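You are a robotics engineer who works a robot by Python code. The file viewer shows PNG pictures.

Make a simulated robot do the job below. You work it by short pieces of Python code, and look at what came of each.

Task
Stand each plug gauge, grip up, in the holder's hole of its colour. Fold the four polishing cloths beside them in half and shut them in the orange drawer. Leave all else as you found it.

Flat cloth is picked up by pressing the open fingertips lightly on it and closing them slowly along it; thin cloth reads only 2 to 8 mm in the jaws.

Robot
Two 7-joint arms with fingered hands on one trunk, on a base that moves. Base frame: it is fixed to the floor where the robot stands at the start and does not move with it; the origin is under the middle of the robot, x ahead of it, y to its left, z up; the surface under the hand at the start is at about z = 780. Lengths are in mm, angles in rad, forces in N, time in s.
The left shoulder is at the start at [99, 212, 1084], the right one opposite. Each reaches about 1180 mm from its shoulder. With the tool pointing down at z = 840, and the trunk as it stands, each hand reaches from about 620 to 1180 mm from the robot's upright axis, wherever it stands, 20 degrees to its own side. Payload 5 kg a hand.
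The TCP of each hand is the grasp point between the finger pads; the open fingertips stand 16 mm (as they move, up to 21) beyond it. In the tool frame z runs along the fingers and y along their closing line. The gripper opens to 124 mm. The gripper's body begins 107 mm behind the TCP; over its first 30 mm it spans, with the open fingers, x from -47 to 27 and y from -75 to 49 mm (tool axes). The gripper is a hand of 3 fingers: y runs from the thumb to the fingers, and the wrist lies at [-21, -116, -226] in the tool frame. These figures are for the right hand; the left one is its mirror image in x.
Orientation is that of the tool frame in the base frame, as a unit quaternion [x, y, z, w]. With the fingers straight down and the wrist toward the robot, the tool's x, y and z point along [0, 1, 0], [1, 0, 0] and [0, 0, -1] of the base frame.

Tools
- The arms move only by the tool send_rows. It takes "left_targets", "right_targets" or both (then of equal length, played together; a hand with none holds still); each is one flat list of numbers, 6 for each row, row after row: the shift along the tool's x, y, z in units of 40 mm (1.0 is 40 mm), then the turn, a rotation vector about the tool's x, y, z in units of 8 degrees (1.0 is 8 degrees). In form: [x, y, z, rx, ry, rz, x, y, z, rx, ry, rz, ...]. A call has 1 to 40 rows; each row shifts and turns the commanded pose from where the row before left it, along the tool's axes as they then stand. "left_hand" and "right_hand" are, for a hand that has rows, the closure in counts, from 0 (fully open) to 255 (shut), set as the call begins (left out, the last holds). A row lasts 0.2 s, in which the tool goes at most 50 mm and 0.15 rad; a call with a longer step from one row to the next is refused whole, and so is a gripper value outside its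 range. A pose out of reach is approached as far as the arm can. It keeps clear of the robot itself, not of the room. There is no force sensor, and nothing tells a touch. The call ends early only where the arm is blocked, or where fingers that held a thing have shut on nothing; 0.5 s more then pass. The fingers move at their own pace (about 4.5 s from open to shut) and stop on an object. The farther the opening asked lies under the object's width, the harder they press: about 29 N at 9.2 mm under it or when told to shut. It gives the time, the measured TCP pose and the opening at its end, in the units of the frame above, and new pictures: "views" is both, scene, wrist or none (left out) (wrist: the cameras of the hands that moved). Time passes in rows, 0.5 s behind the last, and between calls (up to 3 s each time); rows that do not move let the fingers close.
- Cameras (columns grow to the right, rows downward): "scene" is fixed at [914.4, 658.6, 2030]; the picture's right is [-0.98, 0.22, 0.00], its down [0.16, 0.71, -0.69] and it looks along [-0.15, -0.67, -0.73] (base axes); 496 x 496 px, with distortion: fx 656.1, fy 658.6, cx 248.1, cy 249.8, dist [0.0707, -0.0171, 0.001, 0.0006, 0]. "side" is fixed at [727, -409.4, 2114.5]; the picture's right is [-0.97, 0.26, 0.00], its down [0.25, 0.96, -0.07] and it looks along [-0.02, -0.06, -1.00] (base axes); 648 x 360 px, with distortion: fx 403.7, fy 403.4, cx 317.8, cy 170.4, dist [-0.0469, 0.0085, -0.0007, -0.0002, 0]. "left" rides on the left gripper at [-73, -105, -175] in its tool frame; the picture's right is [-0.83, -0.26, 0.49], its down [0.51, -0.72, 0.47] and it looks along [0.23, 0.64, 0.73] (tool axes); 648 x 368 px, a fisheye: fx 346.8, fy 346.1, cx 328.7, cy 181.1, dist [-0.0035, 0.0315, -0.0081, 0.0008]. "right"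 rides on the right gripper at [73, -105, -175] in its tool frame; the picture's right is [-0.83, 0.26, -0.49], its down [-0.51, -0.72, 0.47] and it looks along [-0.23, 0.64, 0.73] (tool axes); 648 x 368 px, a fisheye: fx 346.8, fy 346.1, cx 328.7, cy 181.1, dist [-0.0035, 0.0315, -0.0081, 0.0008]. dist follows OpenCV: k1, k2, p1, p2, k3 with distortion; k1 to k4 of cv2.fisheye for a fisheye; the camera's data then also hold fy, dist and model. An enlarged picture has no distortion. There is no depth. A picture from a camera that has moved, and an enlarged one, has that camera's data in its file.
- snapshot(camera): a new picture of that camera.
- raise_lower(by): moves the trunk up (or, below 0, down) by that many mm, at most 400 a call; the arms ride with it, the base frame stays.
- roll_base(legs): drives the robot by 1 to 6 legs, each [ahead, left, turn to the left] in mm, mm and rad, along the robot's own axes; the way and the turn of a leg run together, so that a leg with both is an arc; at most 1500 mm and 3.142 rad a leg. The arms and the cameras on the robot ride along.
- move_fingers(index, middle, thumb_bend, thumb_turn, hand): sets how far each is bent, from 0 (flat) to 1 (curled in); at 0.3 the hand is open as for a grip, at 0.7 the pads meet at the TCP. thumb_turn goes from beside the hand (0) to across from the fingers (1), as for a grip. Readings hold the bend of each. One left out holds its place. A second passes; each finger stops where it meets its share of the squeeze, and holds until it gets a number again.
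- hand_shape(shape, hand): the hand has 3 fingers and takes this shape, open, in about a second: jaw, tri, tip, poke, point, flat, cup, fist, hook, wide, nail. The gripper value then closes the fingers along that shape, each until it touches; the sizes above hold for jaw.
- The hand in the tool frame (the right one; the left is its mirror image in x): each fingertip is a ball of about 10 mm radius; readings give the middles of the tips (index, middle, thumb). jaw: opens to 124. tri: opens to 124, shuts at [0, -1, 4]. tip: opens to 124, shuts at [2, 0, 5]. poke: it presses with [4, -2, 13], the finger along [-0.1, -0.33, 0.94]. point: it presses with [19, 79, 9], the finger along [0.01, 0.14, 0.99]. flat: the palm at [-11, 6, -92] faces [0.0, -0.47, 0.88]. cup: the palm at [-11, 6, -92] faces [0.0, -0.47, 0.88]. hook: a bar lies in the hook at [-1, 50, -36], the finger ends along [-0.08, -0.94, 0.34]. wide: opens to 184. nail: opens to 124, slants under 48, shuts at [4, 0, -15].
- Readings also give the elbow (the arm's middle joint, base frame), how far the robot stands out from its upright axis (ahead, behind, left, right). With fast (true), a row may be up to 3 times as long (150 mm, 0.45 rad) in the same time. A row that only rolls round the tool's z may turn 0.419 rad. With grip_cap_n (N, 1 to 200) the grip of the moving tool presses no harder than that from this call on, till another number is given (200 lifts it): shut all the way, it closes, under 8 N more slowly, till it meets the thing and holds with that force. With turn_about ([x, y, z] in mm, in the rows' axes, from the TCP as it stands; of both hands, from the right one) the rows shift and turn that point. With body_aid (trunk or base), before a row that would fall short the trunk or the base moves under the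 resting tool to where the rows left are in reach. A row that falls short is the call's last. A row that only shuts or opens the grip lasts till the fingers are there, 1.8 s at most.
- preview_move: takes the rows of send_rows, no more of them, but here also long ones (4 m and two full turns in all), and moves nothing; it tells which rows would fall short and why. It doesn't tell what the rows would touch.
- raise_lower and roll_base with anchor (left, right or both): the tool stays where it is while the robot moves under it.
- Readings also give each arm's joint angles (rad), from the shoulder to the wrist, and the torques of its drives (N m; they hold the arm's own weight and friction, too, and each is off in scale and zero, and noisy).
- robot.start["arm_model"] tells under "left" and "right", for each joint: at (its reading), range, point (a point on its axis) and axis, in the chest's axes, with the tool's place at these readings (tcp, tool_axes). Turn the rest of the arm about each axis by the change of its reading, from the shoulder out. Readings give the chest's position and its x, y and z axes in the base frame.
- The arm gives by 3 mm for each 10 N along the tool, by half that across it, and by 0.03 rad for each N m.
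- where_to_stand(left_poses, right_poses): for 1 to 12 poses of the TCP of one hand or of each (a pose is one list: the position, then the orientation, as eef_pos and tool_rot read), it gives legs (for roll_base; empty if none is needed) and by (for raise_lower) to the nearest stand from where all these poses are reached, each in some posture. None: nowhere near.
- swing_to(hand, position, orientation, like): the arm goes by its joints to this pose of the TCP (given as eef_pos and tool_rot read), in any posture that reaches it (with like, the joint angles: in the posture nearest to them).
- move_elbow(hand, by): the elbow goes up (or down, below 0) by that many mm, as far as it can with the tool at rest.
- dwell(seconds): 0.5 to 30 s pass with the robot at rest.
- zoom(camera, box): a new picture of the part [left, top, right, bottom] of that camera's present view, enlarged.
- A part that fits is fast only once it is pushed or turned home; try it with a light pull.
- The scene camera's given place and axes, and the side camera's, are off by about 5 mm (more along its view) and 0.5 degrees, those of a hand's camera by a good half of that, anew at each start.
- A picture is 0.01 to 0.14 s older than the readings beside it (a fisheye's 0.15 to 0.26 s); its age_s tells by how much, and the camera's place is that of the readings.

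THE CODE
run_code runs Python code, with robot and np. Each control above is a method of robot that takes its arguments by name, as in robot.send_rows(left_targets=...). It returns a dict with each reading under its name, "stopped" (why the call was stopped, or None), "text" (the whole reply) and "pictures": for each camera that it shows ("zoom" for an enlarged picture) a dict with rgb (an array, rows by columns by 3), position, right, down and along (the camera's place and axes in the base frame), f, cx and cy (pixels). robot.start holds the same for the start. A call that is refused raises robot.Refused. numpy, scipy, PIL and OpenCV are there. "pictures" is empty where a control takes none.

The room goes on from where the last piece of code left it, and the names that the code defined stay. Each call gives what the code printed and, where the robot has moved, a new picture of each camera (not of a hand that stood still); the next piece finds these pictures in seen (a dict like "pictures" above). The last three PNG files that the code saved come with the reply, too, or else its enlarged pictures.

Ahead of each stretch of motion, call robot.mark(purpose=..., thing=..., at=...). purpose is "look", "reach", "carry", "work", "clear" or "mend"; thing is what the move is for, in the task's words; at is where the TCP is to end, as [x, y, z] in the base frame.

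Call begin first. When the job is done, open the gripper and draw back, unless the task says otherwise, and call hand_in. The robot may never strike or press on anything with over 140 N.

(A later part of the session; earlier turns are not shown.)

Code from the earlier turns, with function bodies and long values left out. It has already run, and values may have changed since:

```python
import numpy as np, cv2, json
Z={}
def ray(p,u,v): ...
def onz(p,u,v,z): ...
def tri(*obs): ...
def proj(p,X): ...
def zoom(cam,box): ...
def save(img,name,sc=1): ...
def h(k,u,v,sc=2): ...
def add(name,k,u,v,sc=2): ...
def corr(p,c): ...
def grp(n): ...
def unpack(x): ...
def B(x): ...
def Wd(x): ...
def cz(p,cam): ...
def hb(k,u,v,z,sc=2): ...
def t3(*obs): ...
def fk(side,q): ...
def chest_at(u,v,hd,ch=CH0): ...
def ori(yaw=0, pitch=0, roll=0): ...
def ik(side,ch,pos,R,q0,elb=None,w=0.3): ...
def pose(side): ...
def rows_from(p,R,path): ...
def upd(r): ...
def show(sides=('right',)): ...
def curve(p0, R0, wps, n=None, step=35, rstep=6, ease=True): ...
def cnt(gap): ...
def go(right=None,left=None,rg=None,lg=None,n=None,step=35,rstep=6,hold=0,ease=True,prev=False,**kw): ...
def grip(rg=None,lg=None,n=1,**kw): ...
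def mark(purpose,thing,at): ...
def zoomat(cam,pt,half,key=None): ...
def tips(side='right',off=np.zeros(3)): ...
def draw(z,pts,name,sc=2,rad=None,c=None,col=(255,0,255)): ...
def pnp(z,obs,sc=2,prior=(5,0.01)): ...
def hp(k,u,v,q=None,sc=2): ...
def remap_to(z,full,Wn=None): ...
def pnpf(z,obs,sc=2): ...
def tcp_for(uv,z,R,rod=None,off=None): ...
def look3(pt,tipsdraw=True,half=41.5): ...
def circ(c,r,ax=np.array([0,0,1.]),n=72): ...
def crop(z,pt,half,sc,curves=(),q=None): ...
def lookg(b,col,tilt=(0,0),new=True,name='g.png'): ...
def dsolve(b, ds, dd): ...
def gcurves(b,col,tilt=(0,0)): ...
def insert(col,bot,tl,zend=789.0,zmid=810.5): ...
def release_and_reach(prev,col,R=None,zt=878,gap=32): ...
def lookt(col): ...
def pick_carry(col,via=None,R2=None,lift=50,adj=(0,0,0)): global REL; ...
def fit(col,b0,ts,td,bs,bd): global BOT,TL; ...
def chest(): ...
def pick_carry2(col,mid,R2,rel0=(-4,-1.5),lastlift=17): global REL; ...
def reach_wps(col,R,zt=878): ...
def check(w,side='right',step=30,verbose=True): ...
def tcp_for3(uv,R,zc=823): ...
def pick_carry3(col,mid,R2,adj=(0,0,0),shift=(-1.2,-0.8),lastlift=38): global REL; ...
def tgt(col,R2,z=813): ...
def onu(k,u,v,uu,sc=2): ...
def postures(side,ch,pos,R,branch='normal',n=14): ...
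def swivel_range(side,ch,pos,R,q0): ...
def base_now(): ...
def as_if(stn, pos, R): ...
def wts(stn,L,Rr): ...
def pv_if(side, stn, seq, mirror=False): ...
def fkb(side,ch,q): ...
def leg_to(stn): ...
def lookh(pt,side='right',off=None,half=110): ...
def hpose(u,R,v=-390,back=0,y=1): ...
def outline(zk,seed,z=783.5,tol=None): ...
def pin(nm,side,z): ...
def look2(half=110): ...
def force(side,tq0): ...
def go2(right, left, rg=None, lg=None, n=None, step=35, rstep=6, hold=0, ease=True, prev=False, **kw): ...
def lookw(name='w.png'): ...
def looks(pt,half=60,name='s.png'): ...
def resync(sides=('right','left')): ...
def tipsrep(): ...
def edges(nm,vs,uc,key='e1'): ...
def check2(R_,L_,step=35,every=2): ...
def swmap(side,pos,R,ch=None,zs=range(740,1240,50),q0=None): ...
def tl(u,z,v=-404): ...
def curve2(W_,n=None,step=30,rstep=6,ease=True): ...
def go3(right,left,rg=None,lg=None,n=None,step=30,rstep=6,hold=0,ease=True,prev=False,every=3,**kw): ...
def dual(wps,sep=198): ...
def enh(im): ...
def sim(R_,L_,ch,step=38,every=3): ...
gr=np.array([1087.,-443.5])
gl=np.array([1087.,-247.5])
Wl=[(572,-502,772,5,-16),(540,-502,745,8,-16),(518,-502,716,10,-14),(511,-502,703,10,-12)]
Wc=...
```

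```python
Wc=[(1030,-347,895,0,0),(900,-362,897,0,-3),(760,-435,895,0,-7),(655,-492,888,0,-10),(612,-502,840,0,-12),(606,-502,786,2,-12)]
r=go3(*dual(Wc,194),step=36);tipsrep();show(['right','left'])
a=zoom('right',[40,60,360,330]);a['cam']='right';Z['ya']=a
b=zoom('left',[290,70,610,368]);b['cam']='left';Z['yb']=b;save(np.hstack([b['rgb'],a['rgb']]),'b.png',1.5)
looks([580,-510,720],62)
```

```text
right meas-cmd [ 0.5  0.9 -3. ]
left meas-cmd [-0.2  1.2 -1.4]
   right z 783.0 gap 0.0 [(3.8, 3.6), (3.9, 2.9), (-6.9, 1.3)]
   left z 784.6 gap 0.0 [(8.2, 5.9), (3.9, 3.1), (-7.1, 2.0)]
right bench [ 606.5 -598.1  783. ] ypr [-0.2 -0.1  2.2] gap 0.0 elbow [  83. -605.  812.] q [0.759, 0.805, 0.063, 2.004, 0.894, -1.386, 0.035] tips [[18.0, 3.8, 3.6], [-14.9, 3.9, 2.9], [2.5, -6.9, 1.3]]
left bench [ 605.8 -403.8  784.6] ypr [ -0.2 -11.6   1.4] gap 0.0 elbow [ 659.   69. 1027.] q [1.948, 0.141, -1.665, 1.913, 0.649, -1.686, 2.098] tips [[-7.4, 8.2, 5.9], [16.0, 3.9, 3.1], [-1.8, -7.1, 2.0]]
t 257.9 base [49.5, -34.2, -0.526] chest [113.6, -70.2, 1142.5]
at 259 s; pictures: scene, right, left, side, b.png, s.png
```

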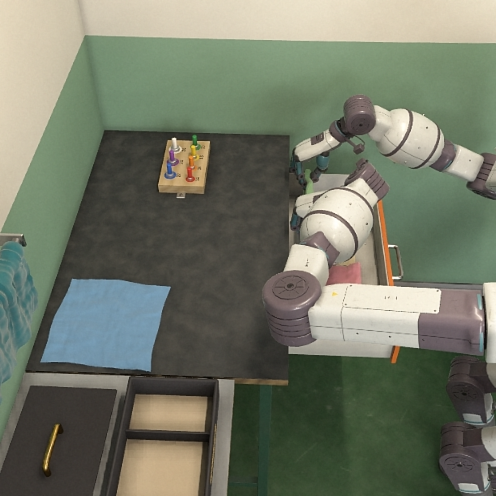

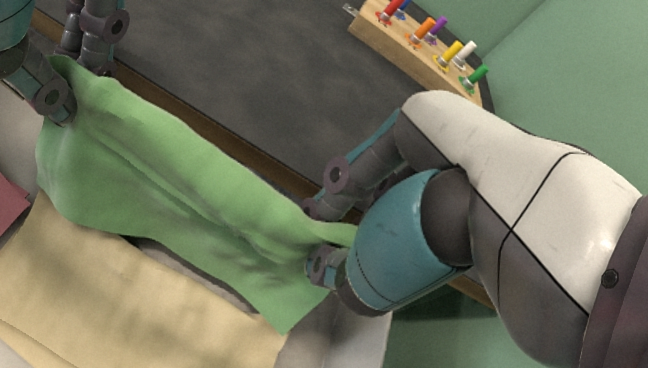

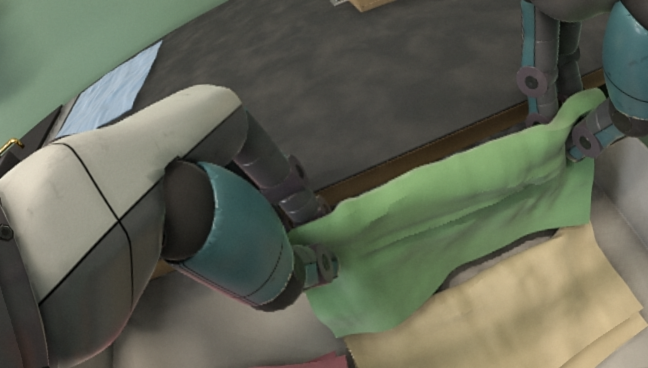

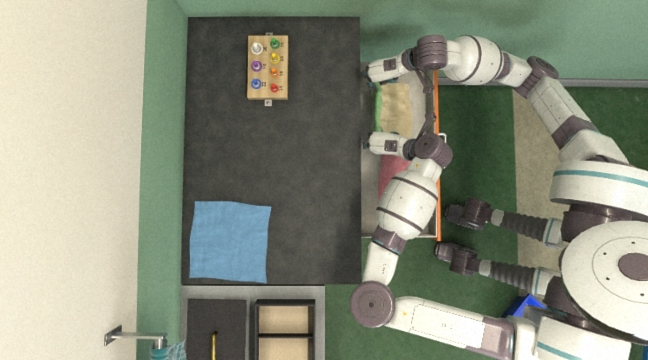

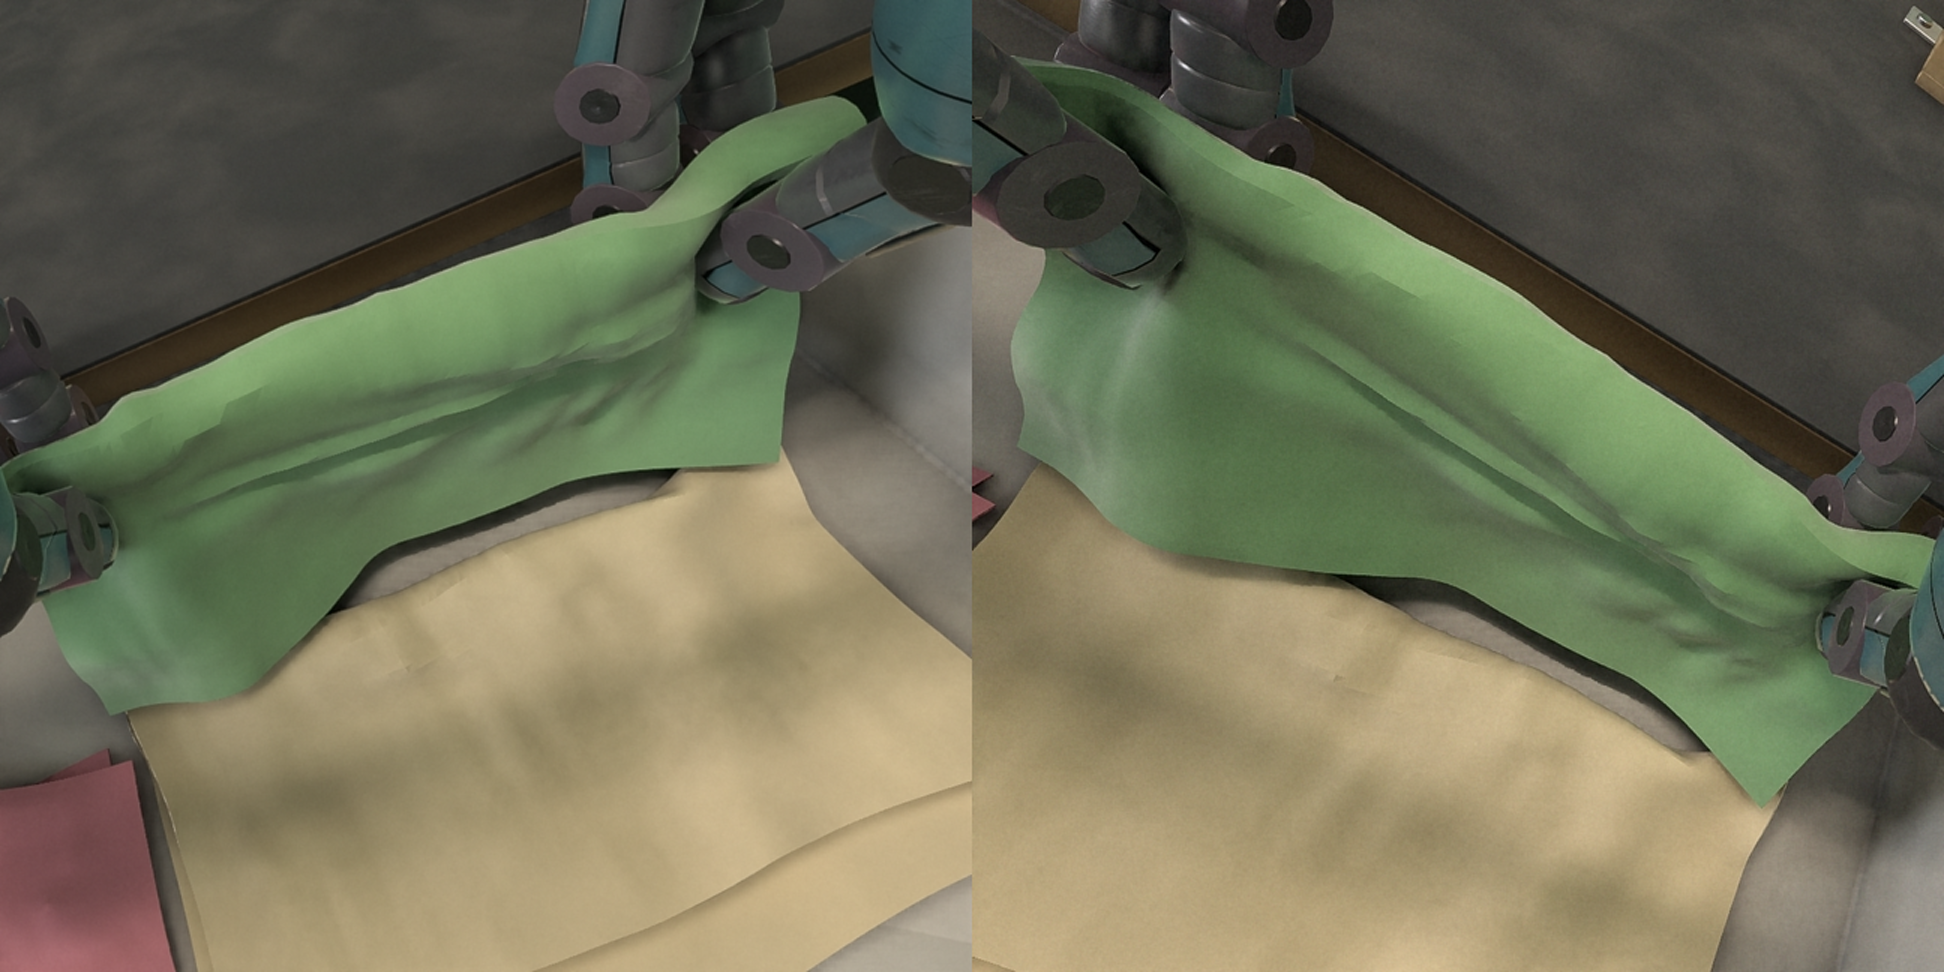

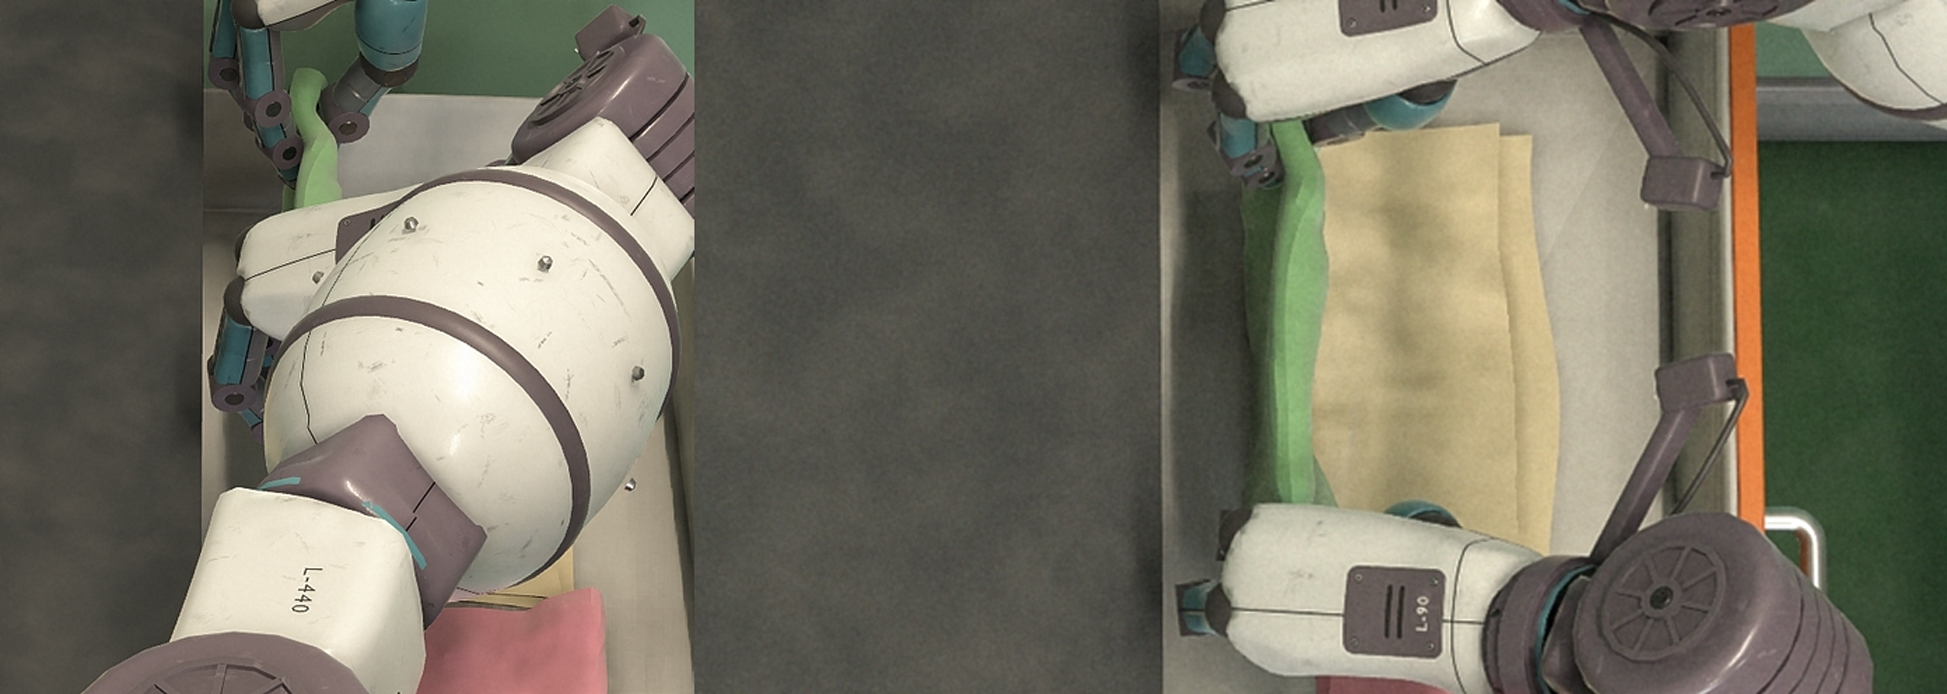

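```python
Wl=[(572,-502,774,5,-12),(541,-502,747,8,-12),(520,-502,717,11,-12),(513,-502,701,12,-10)]
if go3(*dual(Wl,194),step=18,prev=True,every=5):
    r=go3(*dual(Wl,194),step=18);tipsrep();show(['right','left'])
    a=zoom('right',[40,20,400,330]);a['cam']='right';Z['ya']=a
    b=zoom('left',[260,40,620,368]);b['cam']='left';Z['yb']=b;save(np.hstack([b['rgb'],a['rgb']]),'b.png',1.5)
    looks([540,-510,700],62)
```

```text
10 every row is in reach
r 0 [ 599. -599.  785.] [ 0.74  0.81  0.09  2.02  0.91 -1.38  0.03] 0.0 [  75. -605.  812.]
r 5 [ 538. -599.  744.] [ 0.44  0.74  0.29  2.12  0.91 -1.22 -0.07] 0.0 [ -17. -562.  785.]
r 9 [ 513. -599.  701.] [ 0.31  0.67  0.35  2.12  0.92 -1.08 -0.18] 0.0 [ -60. -524.  769.]
l 0 [ 599. -405.  785.] [ 1.95  0.13 -1.67  1.92  0.63 -1.71  2.12] 0.0 [ 657.   64. 1025.]
l 5 [ 538. -405.  744.] [ 1.89  0.04 -1.79  1.97  0.5  -1.84  2.27] 0.0 [638.  22. 995.]
l 9 [ 513. -405.  701.] [ 1.84 -0.03 -1.88  1.93  0.43 -1.9   2.32] 0.0 [620.  -6. 971.]
right meas-cmd [ 0.9  1.  -3.3]
left meas-cmd [-0.   1.9 -1.2]
   right z 697.7 gap 0.0 [(3.8, 3.6), (3.9, 2.9), (-6.9, 1.3)]
   left z 699.8 gap 0.0 [(10.6, 5.6), (3.9, 3.1), (-7.1, 2.0)]
right bench [ 513.9 -598.   697.7] ypr [-0.5 -0.1 12.1] gap 0.0 elbow [ -62. -525.  771.] q [0.305, 0.675, 0.342, 2.117, 0.908, -1.063, -0.168] tips [[18.0, 3.8, 3.6], [-14.9, 3.9, 2.9], [2.5, -6.9, 1.3]]
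left bench [ 513.  -403.1  699.8] ypr [ -0.2 -10.   11.7] gap 0.0 elbow [619.   0. 963.] q [1.824, -0.021, -1.862, 1.93, 0.41, -1.899, 2.292] tips [[-8.7, 10.6, 5.6], [16.0, 3.9, 3.1], [-1.8, -7.1, 2.0]]
t 261.0 base [49.5, -34.2, -0.526] chest [113.7, -70.0, 1142.3]
at 261 s; pictures: scene, right, left, side, b.png, s.png
```

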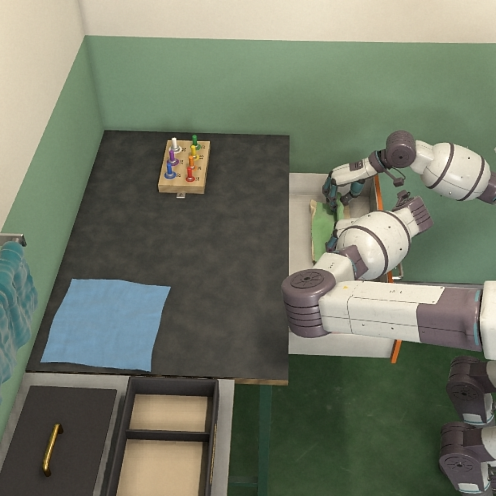

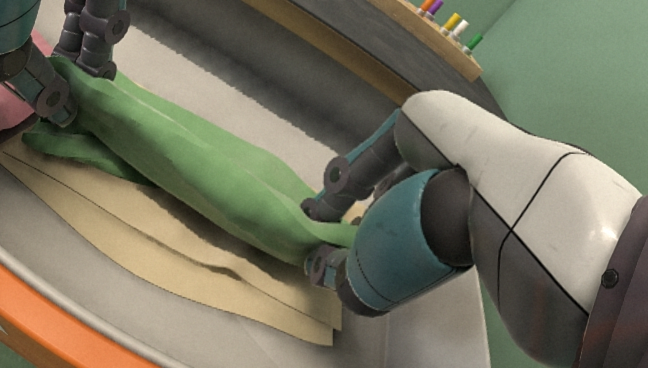

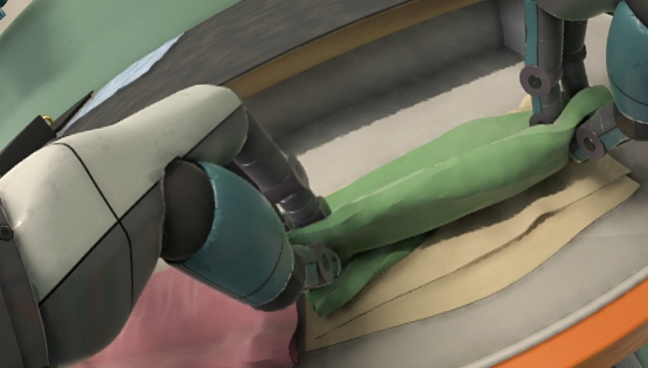

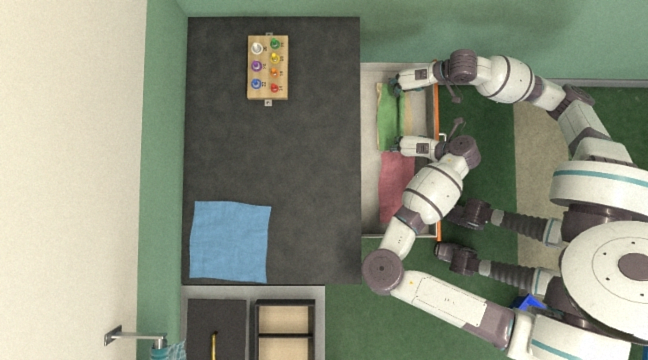

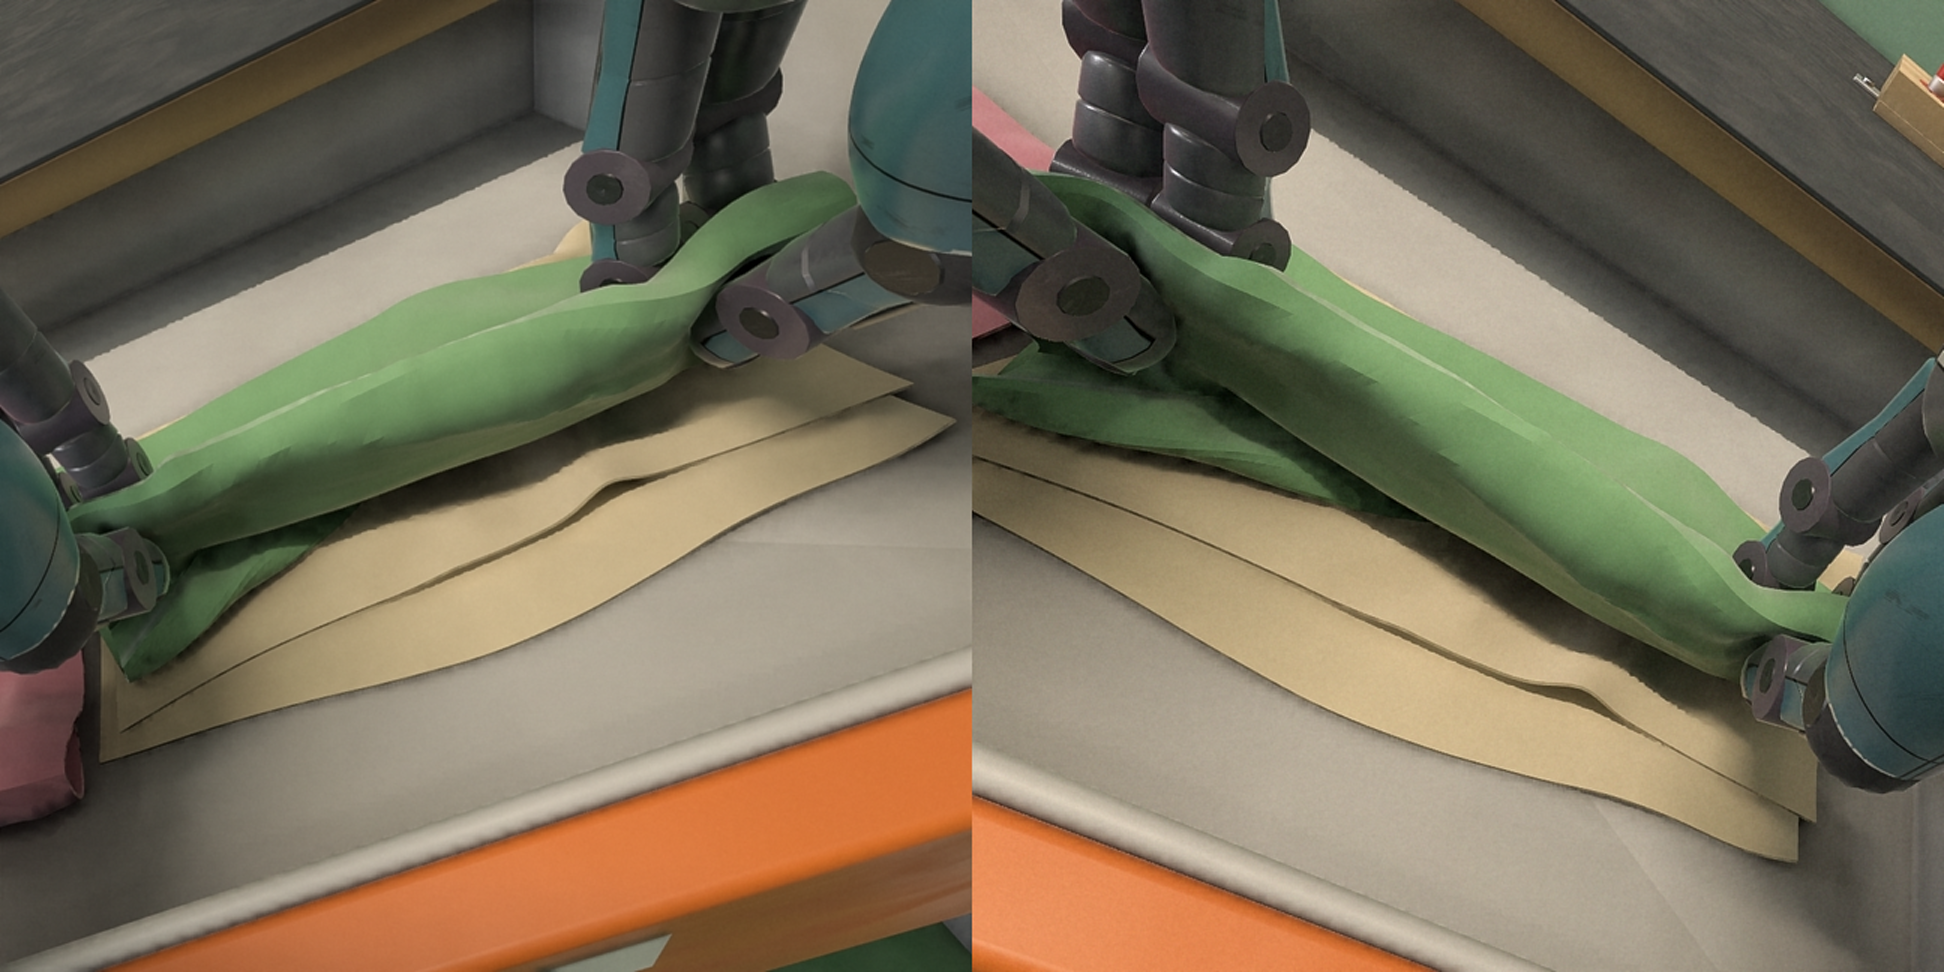

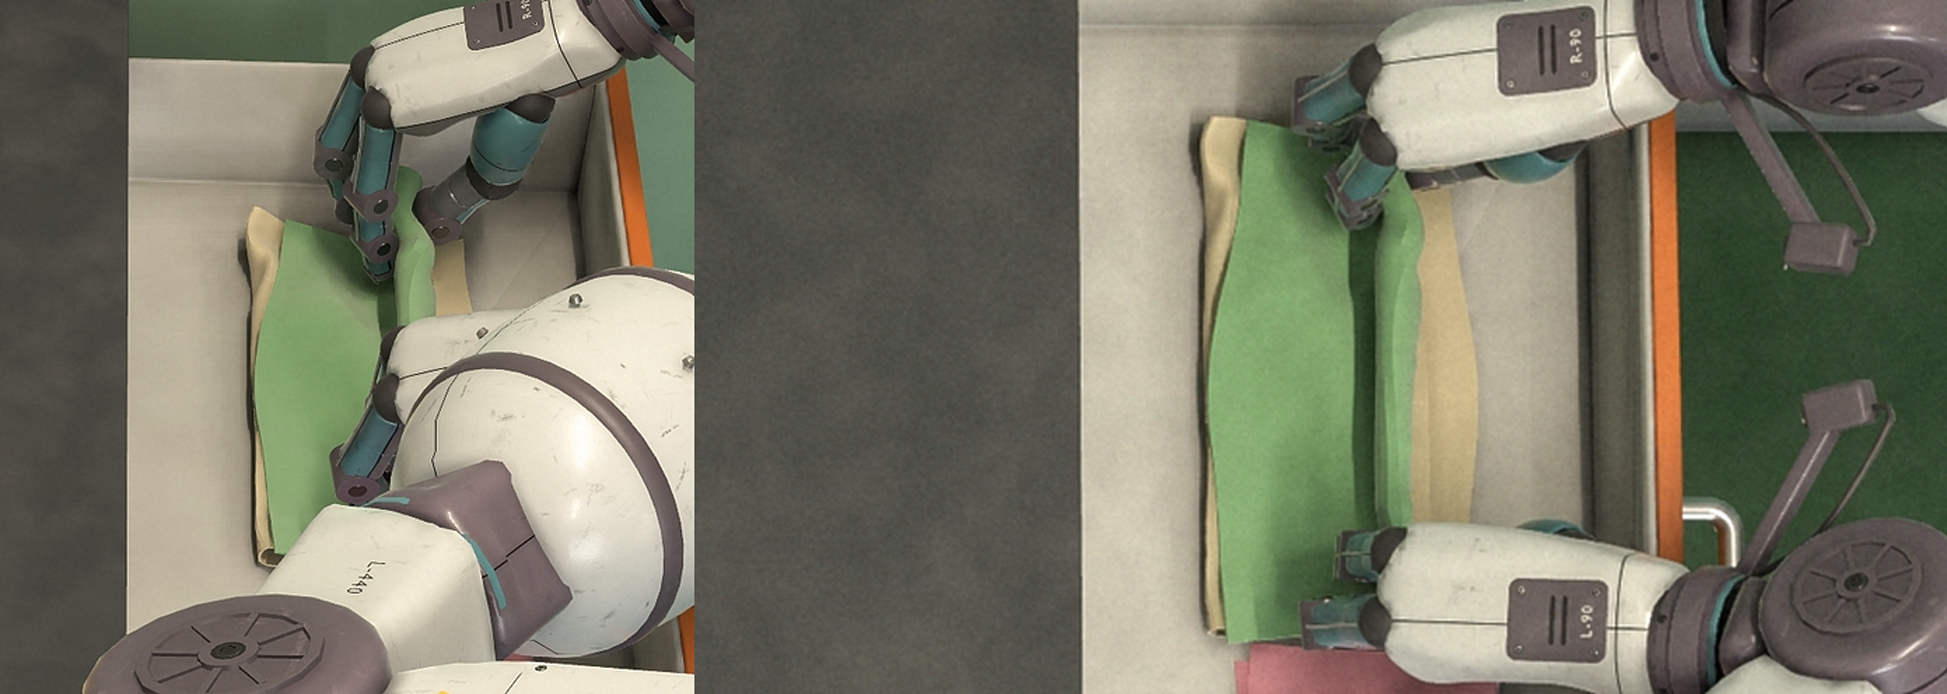

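```python
mark('mend','green polishing cloth',[618,-599,778])
R1=[([530,-599,745],ori(0,13)),([575,-599,800],ori(0,16)),([615,-599,800],ori(0,18)),([620,-599,779],ori(0,18))]
L1=[([530,-405,745],ori(0,15,-12)),([575,-405,800],ori(0,24,-14)),([617,-405,800],ori(0,29,-14)),([622,-405,777],ori(0,30,-14))]
if go3(R1,L1,step=22,prev=True,every=3):
    r=go3(R1,L1,step=22);tipsrep();show(['right','left'])
    a=zoom('right',[20,40,380,368]);a['cam']='right';Z['ya']=a
    b=zoom('left',[260,40,620,368]);b['cam']='left';Z['yb']=b;save(np.hstack([b['rgb'],a['rgb']]),'b.png',1.5)
    looks([590,-480,720],62)
```

```text
11 every row is in reach
r 0 [ 515. -599.  709.] [ 0.31  0.69  0.35  2.12  0.92 -1.08 -0.16] 0.0 [ -60. -531.  774.]
r 3 [ 537. -599.  758.] [ 0.39  0.73  0.34  2.15  0.94 -1.14 -0.1 ] 0.0 [ -33. -553.  782.]
r 6 [ 579. -599.  800.] [ 0.53  0.75  0.28  2.13  0.93 -1.16 -0.05] 0.0 [  11. -572.  787.]
r 9 [ 619. -599.  789.] [ 0.61  0.72  0.2   2.05  0.88 -1.11 -0.07] 0.0 [  43. -567.  777.]
r 10 [ 620. -599.  779.] [ 0.6   0.71  0.19  2.04  0.88 -1.1  -0.08] 0.0 [  41. -564.  774.]
l 0 [ 515. -405.  709.] [ 1.83 -0.03 -1.86  1.93  0.41 -1.91  2.3 ] 0.0 [620.  -2. 967.]
l 3 [ 537. -405.  758.] [ 1.89 -0.01 -1.83  1.97  0.39 -1.96  2.3 ] 0.0 [631.   1. 995.]
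l 6 [ 579. -405.  800.] [ 1.99 -0.01 -1.86  1.97  0.37 -1.99  2.33] 0.0 [ 642.   -1. 1040.]
l 9 [ 621. -405.  788.] [ 2.   -0.   -1.92  1.9   0.3  -1.95  2.33] 0.0 [ 644.    3. 1044.]
l 10 [ 622. -405.  777.] [ 1.99 -0.01 -1.93  1.89  0.29 -1.95  2.34] 0.0 [ 642.    1. 1038.]
right meas-cmd [ 1.1  1.  -3.8]
left meas-cmd [ 0.1  1.2 -1.9]
   right z 775.2 gap 0.0 [(3.8, 3.6), (3.9, 2.9), (-6.9, 1.3)]
   left z 775.1 gap 0.0 [(9.1, 5.9), (3.9, 3.1), (-7.1, 2.0)]
right bench [ 621.1 -598.   775.2] ypr [-0.2 -0.  18.2] gap 0.0 elbow [  40. -561.  771.] q [0.599, 0.703, 0.192, 2.042, 0.871, -1.091, -0.08] tips [[18.0, 3.8, 3.6], [-14.9, 3.9, 2.9], [2.5, -6.9, 1.3]]
left bench [ 622.1 -403.8  775.1] ypr [ -0.  -13.5  30. ] gap 0.0 elbow [ 641.    8. 1023.] q [1.957, 0.007, -1.908, 1.89, 0.244, -1.96, 2.297] tips [[-8.1, 9.1, 5.9], [16.0, 3.9, 3.1], [-1.8, -7.1, 2.0]]
t 263.6 base [49.5, -34.2, -0.526] chest [113.6, -70.5, 1142.7]
at 264 s; pictures: scene, right, left, side, b.png, s.png
```

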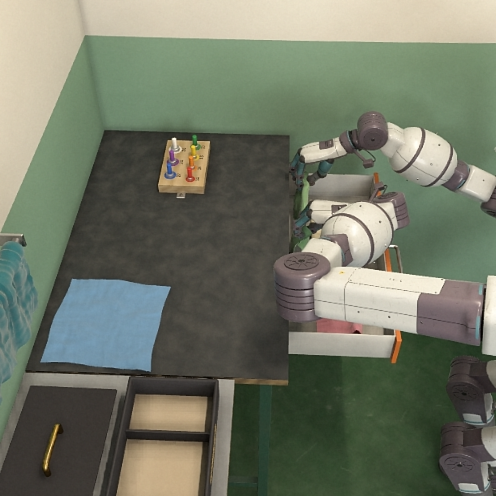

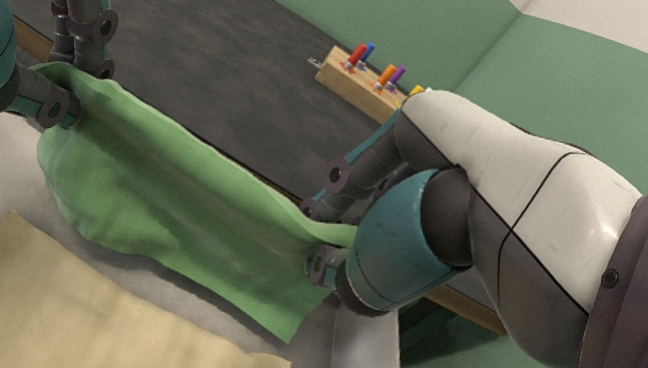

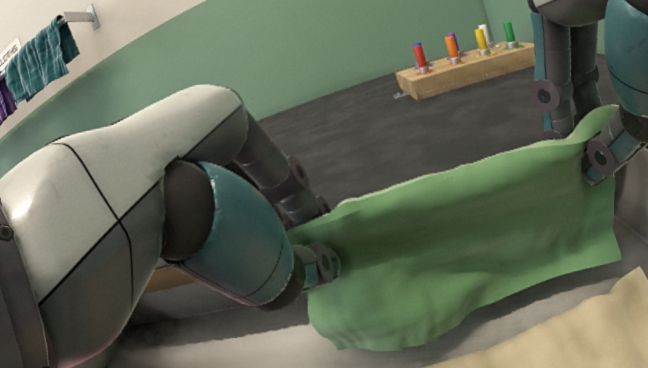

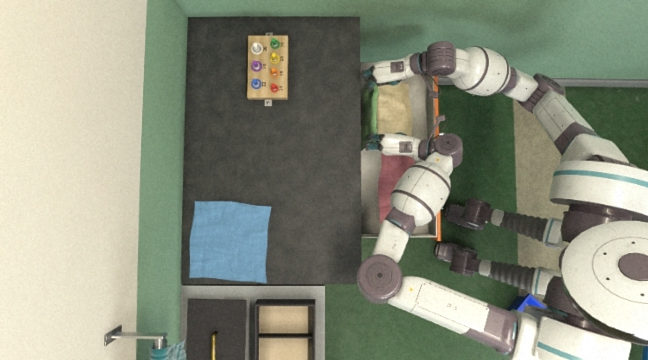

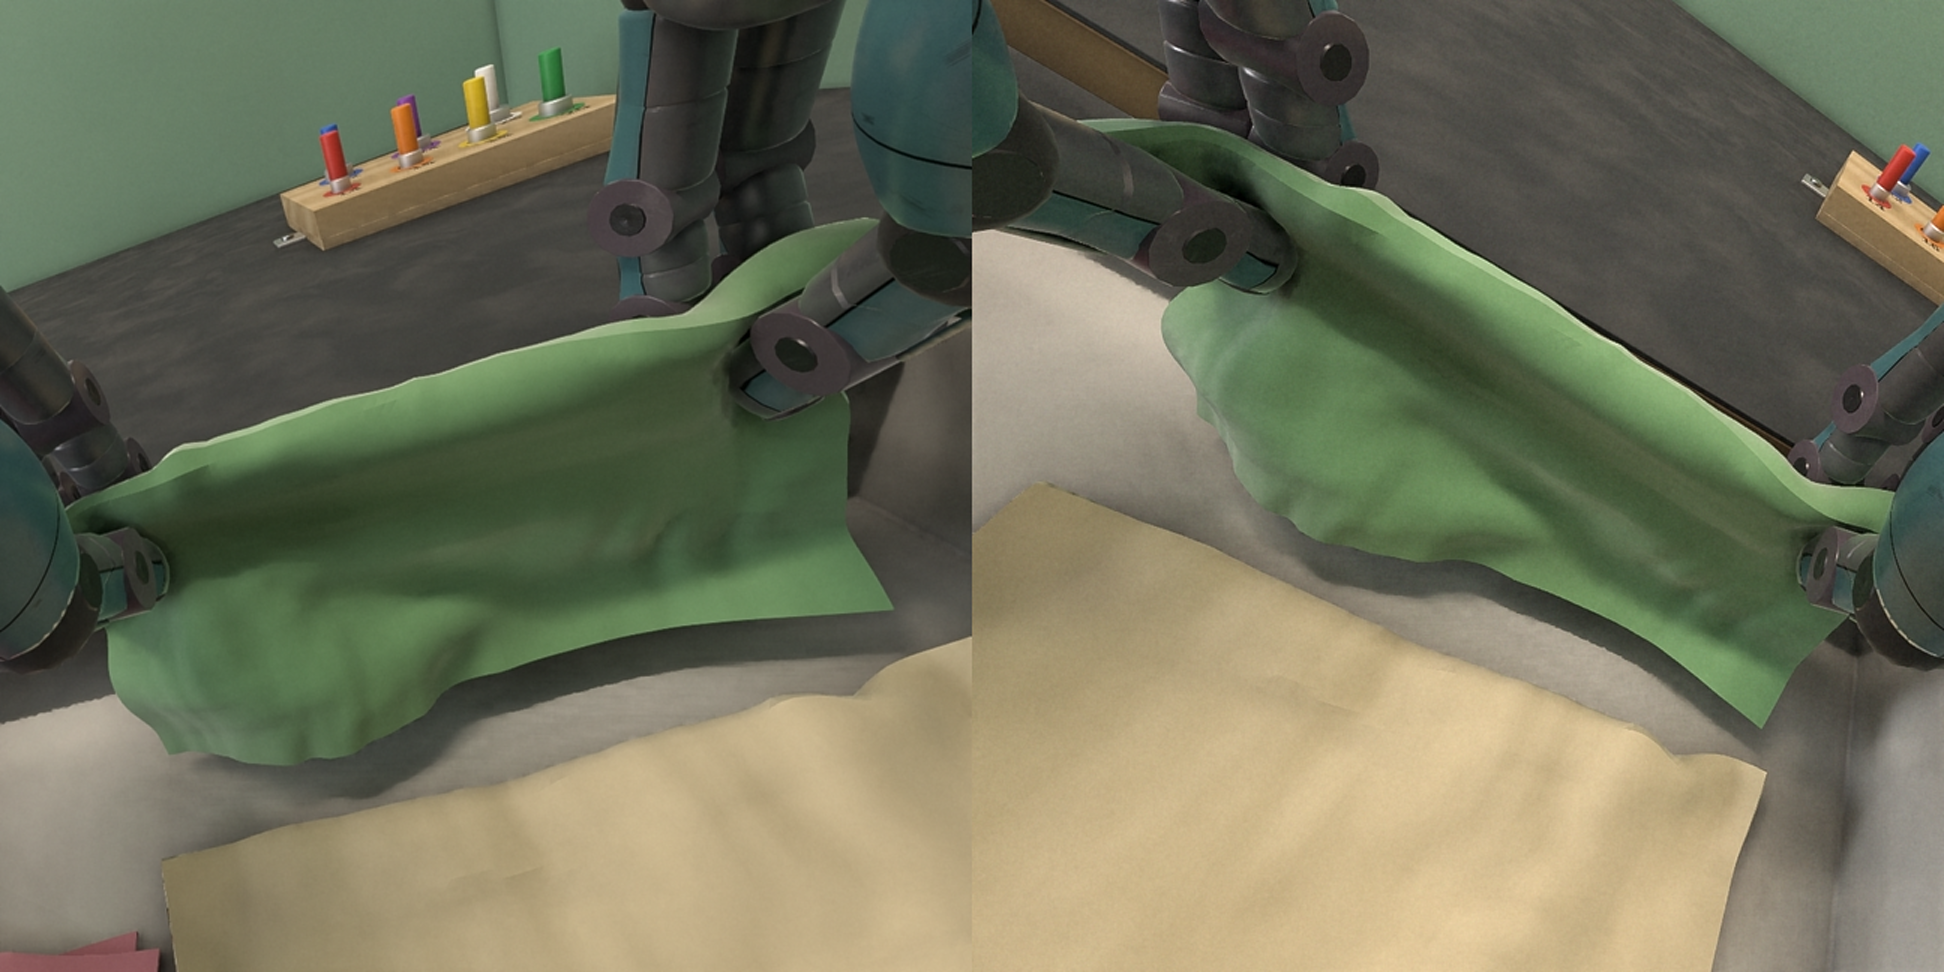

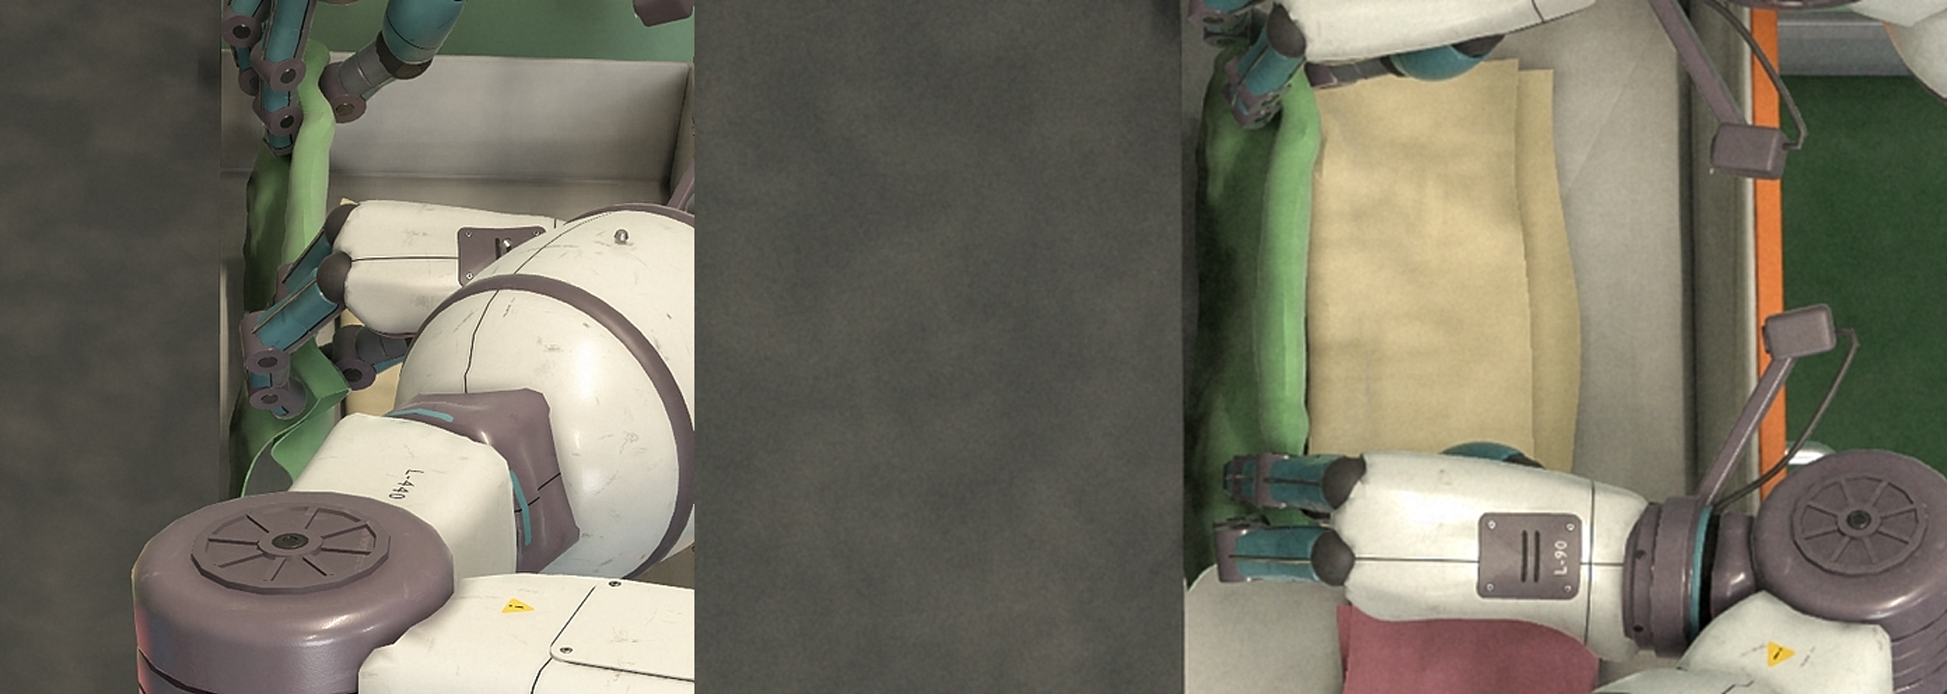

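```python
mark('carry','green polishing cloth',[511,-599,701])
R1=[([614,-599,759],ori(0,18)),([576,-599,751],ori(0,16)),([543,-599,737],ori(0,14)),([520,-599,715],ori(0,12)),([511,-599,702],ori(0,12))]
L1=[([616,-405,756],ori(0,26,-11)),([576,-405,748],ori(0,18,-9)),([543,-405,734],ori(0,13,-8)),([520,-405,713],ori(0,10,-7)),([511,-405,701],ori(0,9,-6))]
if go3(R1,L1,step=18,prev=True,every=3):
    r=go3(R1,L1,step=18);tipsrep();show(['right','left'])
    a=zoom('right',[20,20,380,340]);a['cam']='right';Z['ya']=a
    b=zoom('left',[260,40,620,368]);b['cam']='left';Z['yb']=b;save(np.hstack([b['rgb'],a['rgb']]),'b.png',1.5)
    looks([540,-500,700],62)
```

```text
11 every row is in reach
r 0 [ 619. -599.  772.] [ 0.59  0.7   0.19  2.04  0.87 -1.09 -0.09] 0.0 [  39. -560.  771.]
r 3 [ 591. -599.  754.] [ 0.51  0.71  0.24  2.07  0.89 -1.08 -0.1 ] 0.0 [  10. -554.  771.]
r 6 [ 544. -599.  737.] [ 0.39  0.71  0.32  2.12  0.92 -1.09 -0.12] 0.0 [ -33. -546.  776.]
r 9 [ 514. -599.  707.] [ 0.31  0.69  0.35  2.12  0.92 -1.07 -0.16] 0.0 [ -61. -533.  776.]
r 10 [ 511. -599.  702.] [ 0.3   0.69  0.35  2.12  0.92 -1.06 -0.17] 0.0 [ -65. -530.  776.]
l 0 [ 621. -405.  769.] [ 1.95  0.01 -1.9   1.88  0.26 -1.95  2.29] 0.0 [ 641.    8. 1019.]
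l 3 [ 591. -405.  751.] [ 1.92  0.01 -1.86  1.9   0.36 -1.91  2.24] 0.0 [ 638.    9. 1007.]
l 6 [ 544. -405.  734.] [ 1.87 -0.01 -1.81  1.92  0.45 -1.92  2.23] 0.0 [629.   3. 987.]
l 9 [ 514. -405.  706.] [ 1.83 -0.03 -1.82  1.91  0.48 -1.91  2.23] 0.0 [619.  -4. 966.]
l 10 [ 511. -405.  701.] [ 1.82 -0.03 -1.83  1.9   0.48 -1.91  2.23] 0.0 [617.  -6. 963.]
right meas-cmd [ 0.4  0.9 -2.9]
left meas-cmd [ 0.6  2.3 -0.7]
   right z 699.1 gap 0.0 [(3.8, 3.6), (3.9, 2.9), (-6.9, 1.3)]
   left z 700.3 gap 0.0 [(10.0, 6.4), (3.9, 3.1), (-7.1, 2.0)]
right bench [ 511.4 -598.1  699.1] ypr [-0.   0.1 12.2] gap 0.0 elbow [ -67. -530.  776.] q [0.293, 0.689, 0.344, 2.119, 0.92, -1.049, -0.164] tips [[18.0, 3.8, 3.6], [-14.9, 3.9, 2.9], [2.5, -6.9, 1.3]]
left bench [ 511.6 -402.7  700.3] ypr [-0.1 -5.9  9.1] gap 0.0 elbow [615.  -2. 956.] q [1.803, -0.024, -1.815, 1.904, 0.461, -1.916, 2.21] tips [[-8.9, 10.0, 6.4], [16.0, 3.9, 3.1], [-1.8, -7.1, 2.0]]
t 267.0 base [49.5, -34.2, -0.526] chest [113.7, -70.1, 1142.9]
at 267 s; pictures: scene, right, left, side, b.png, s.png
```

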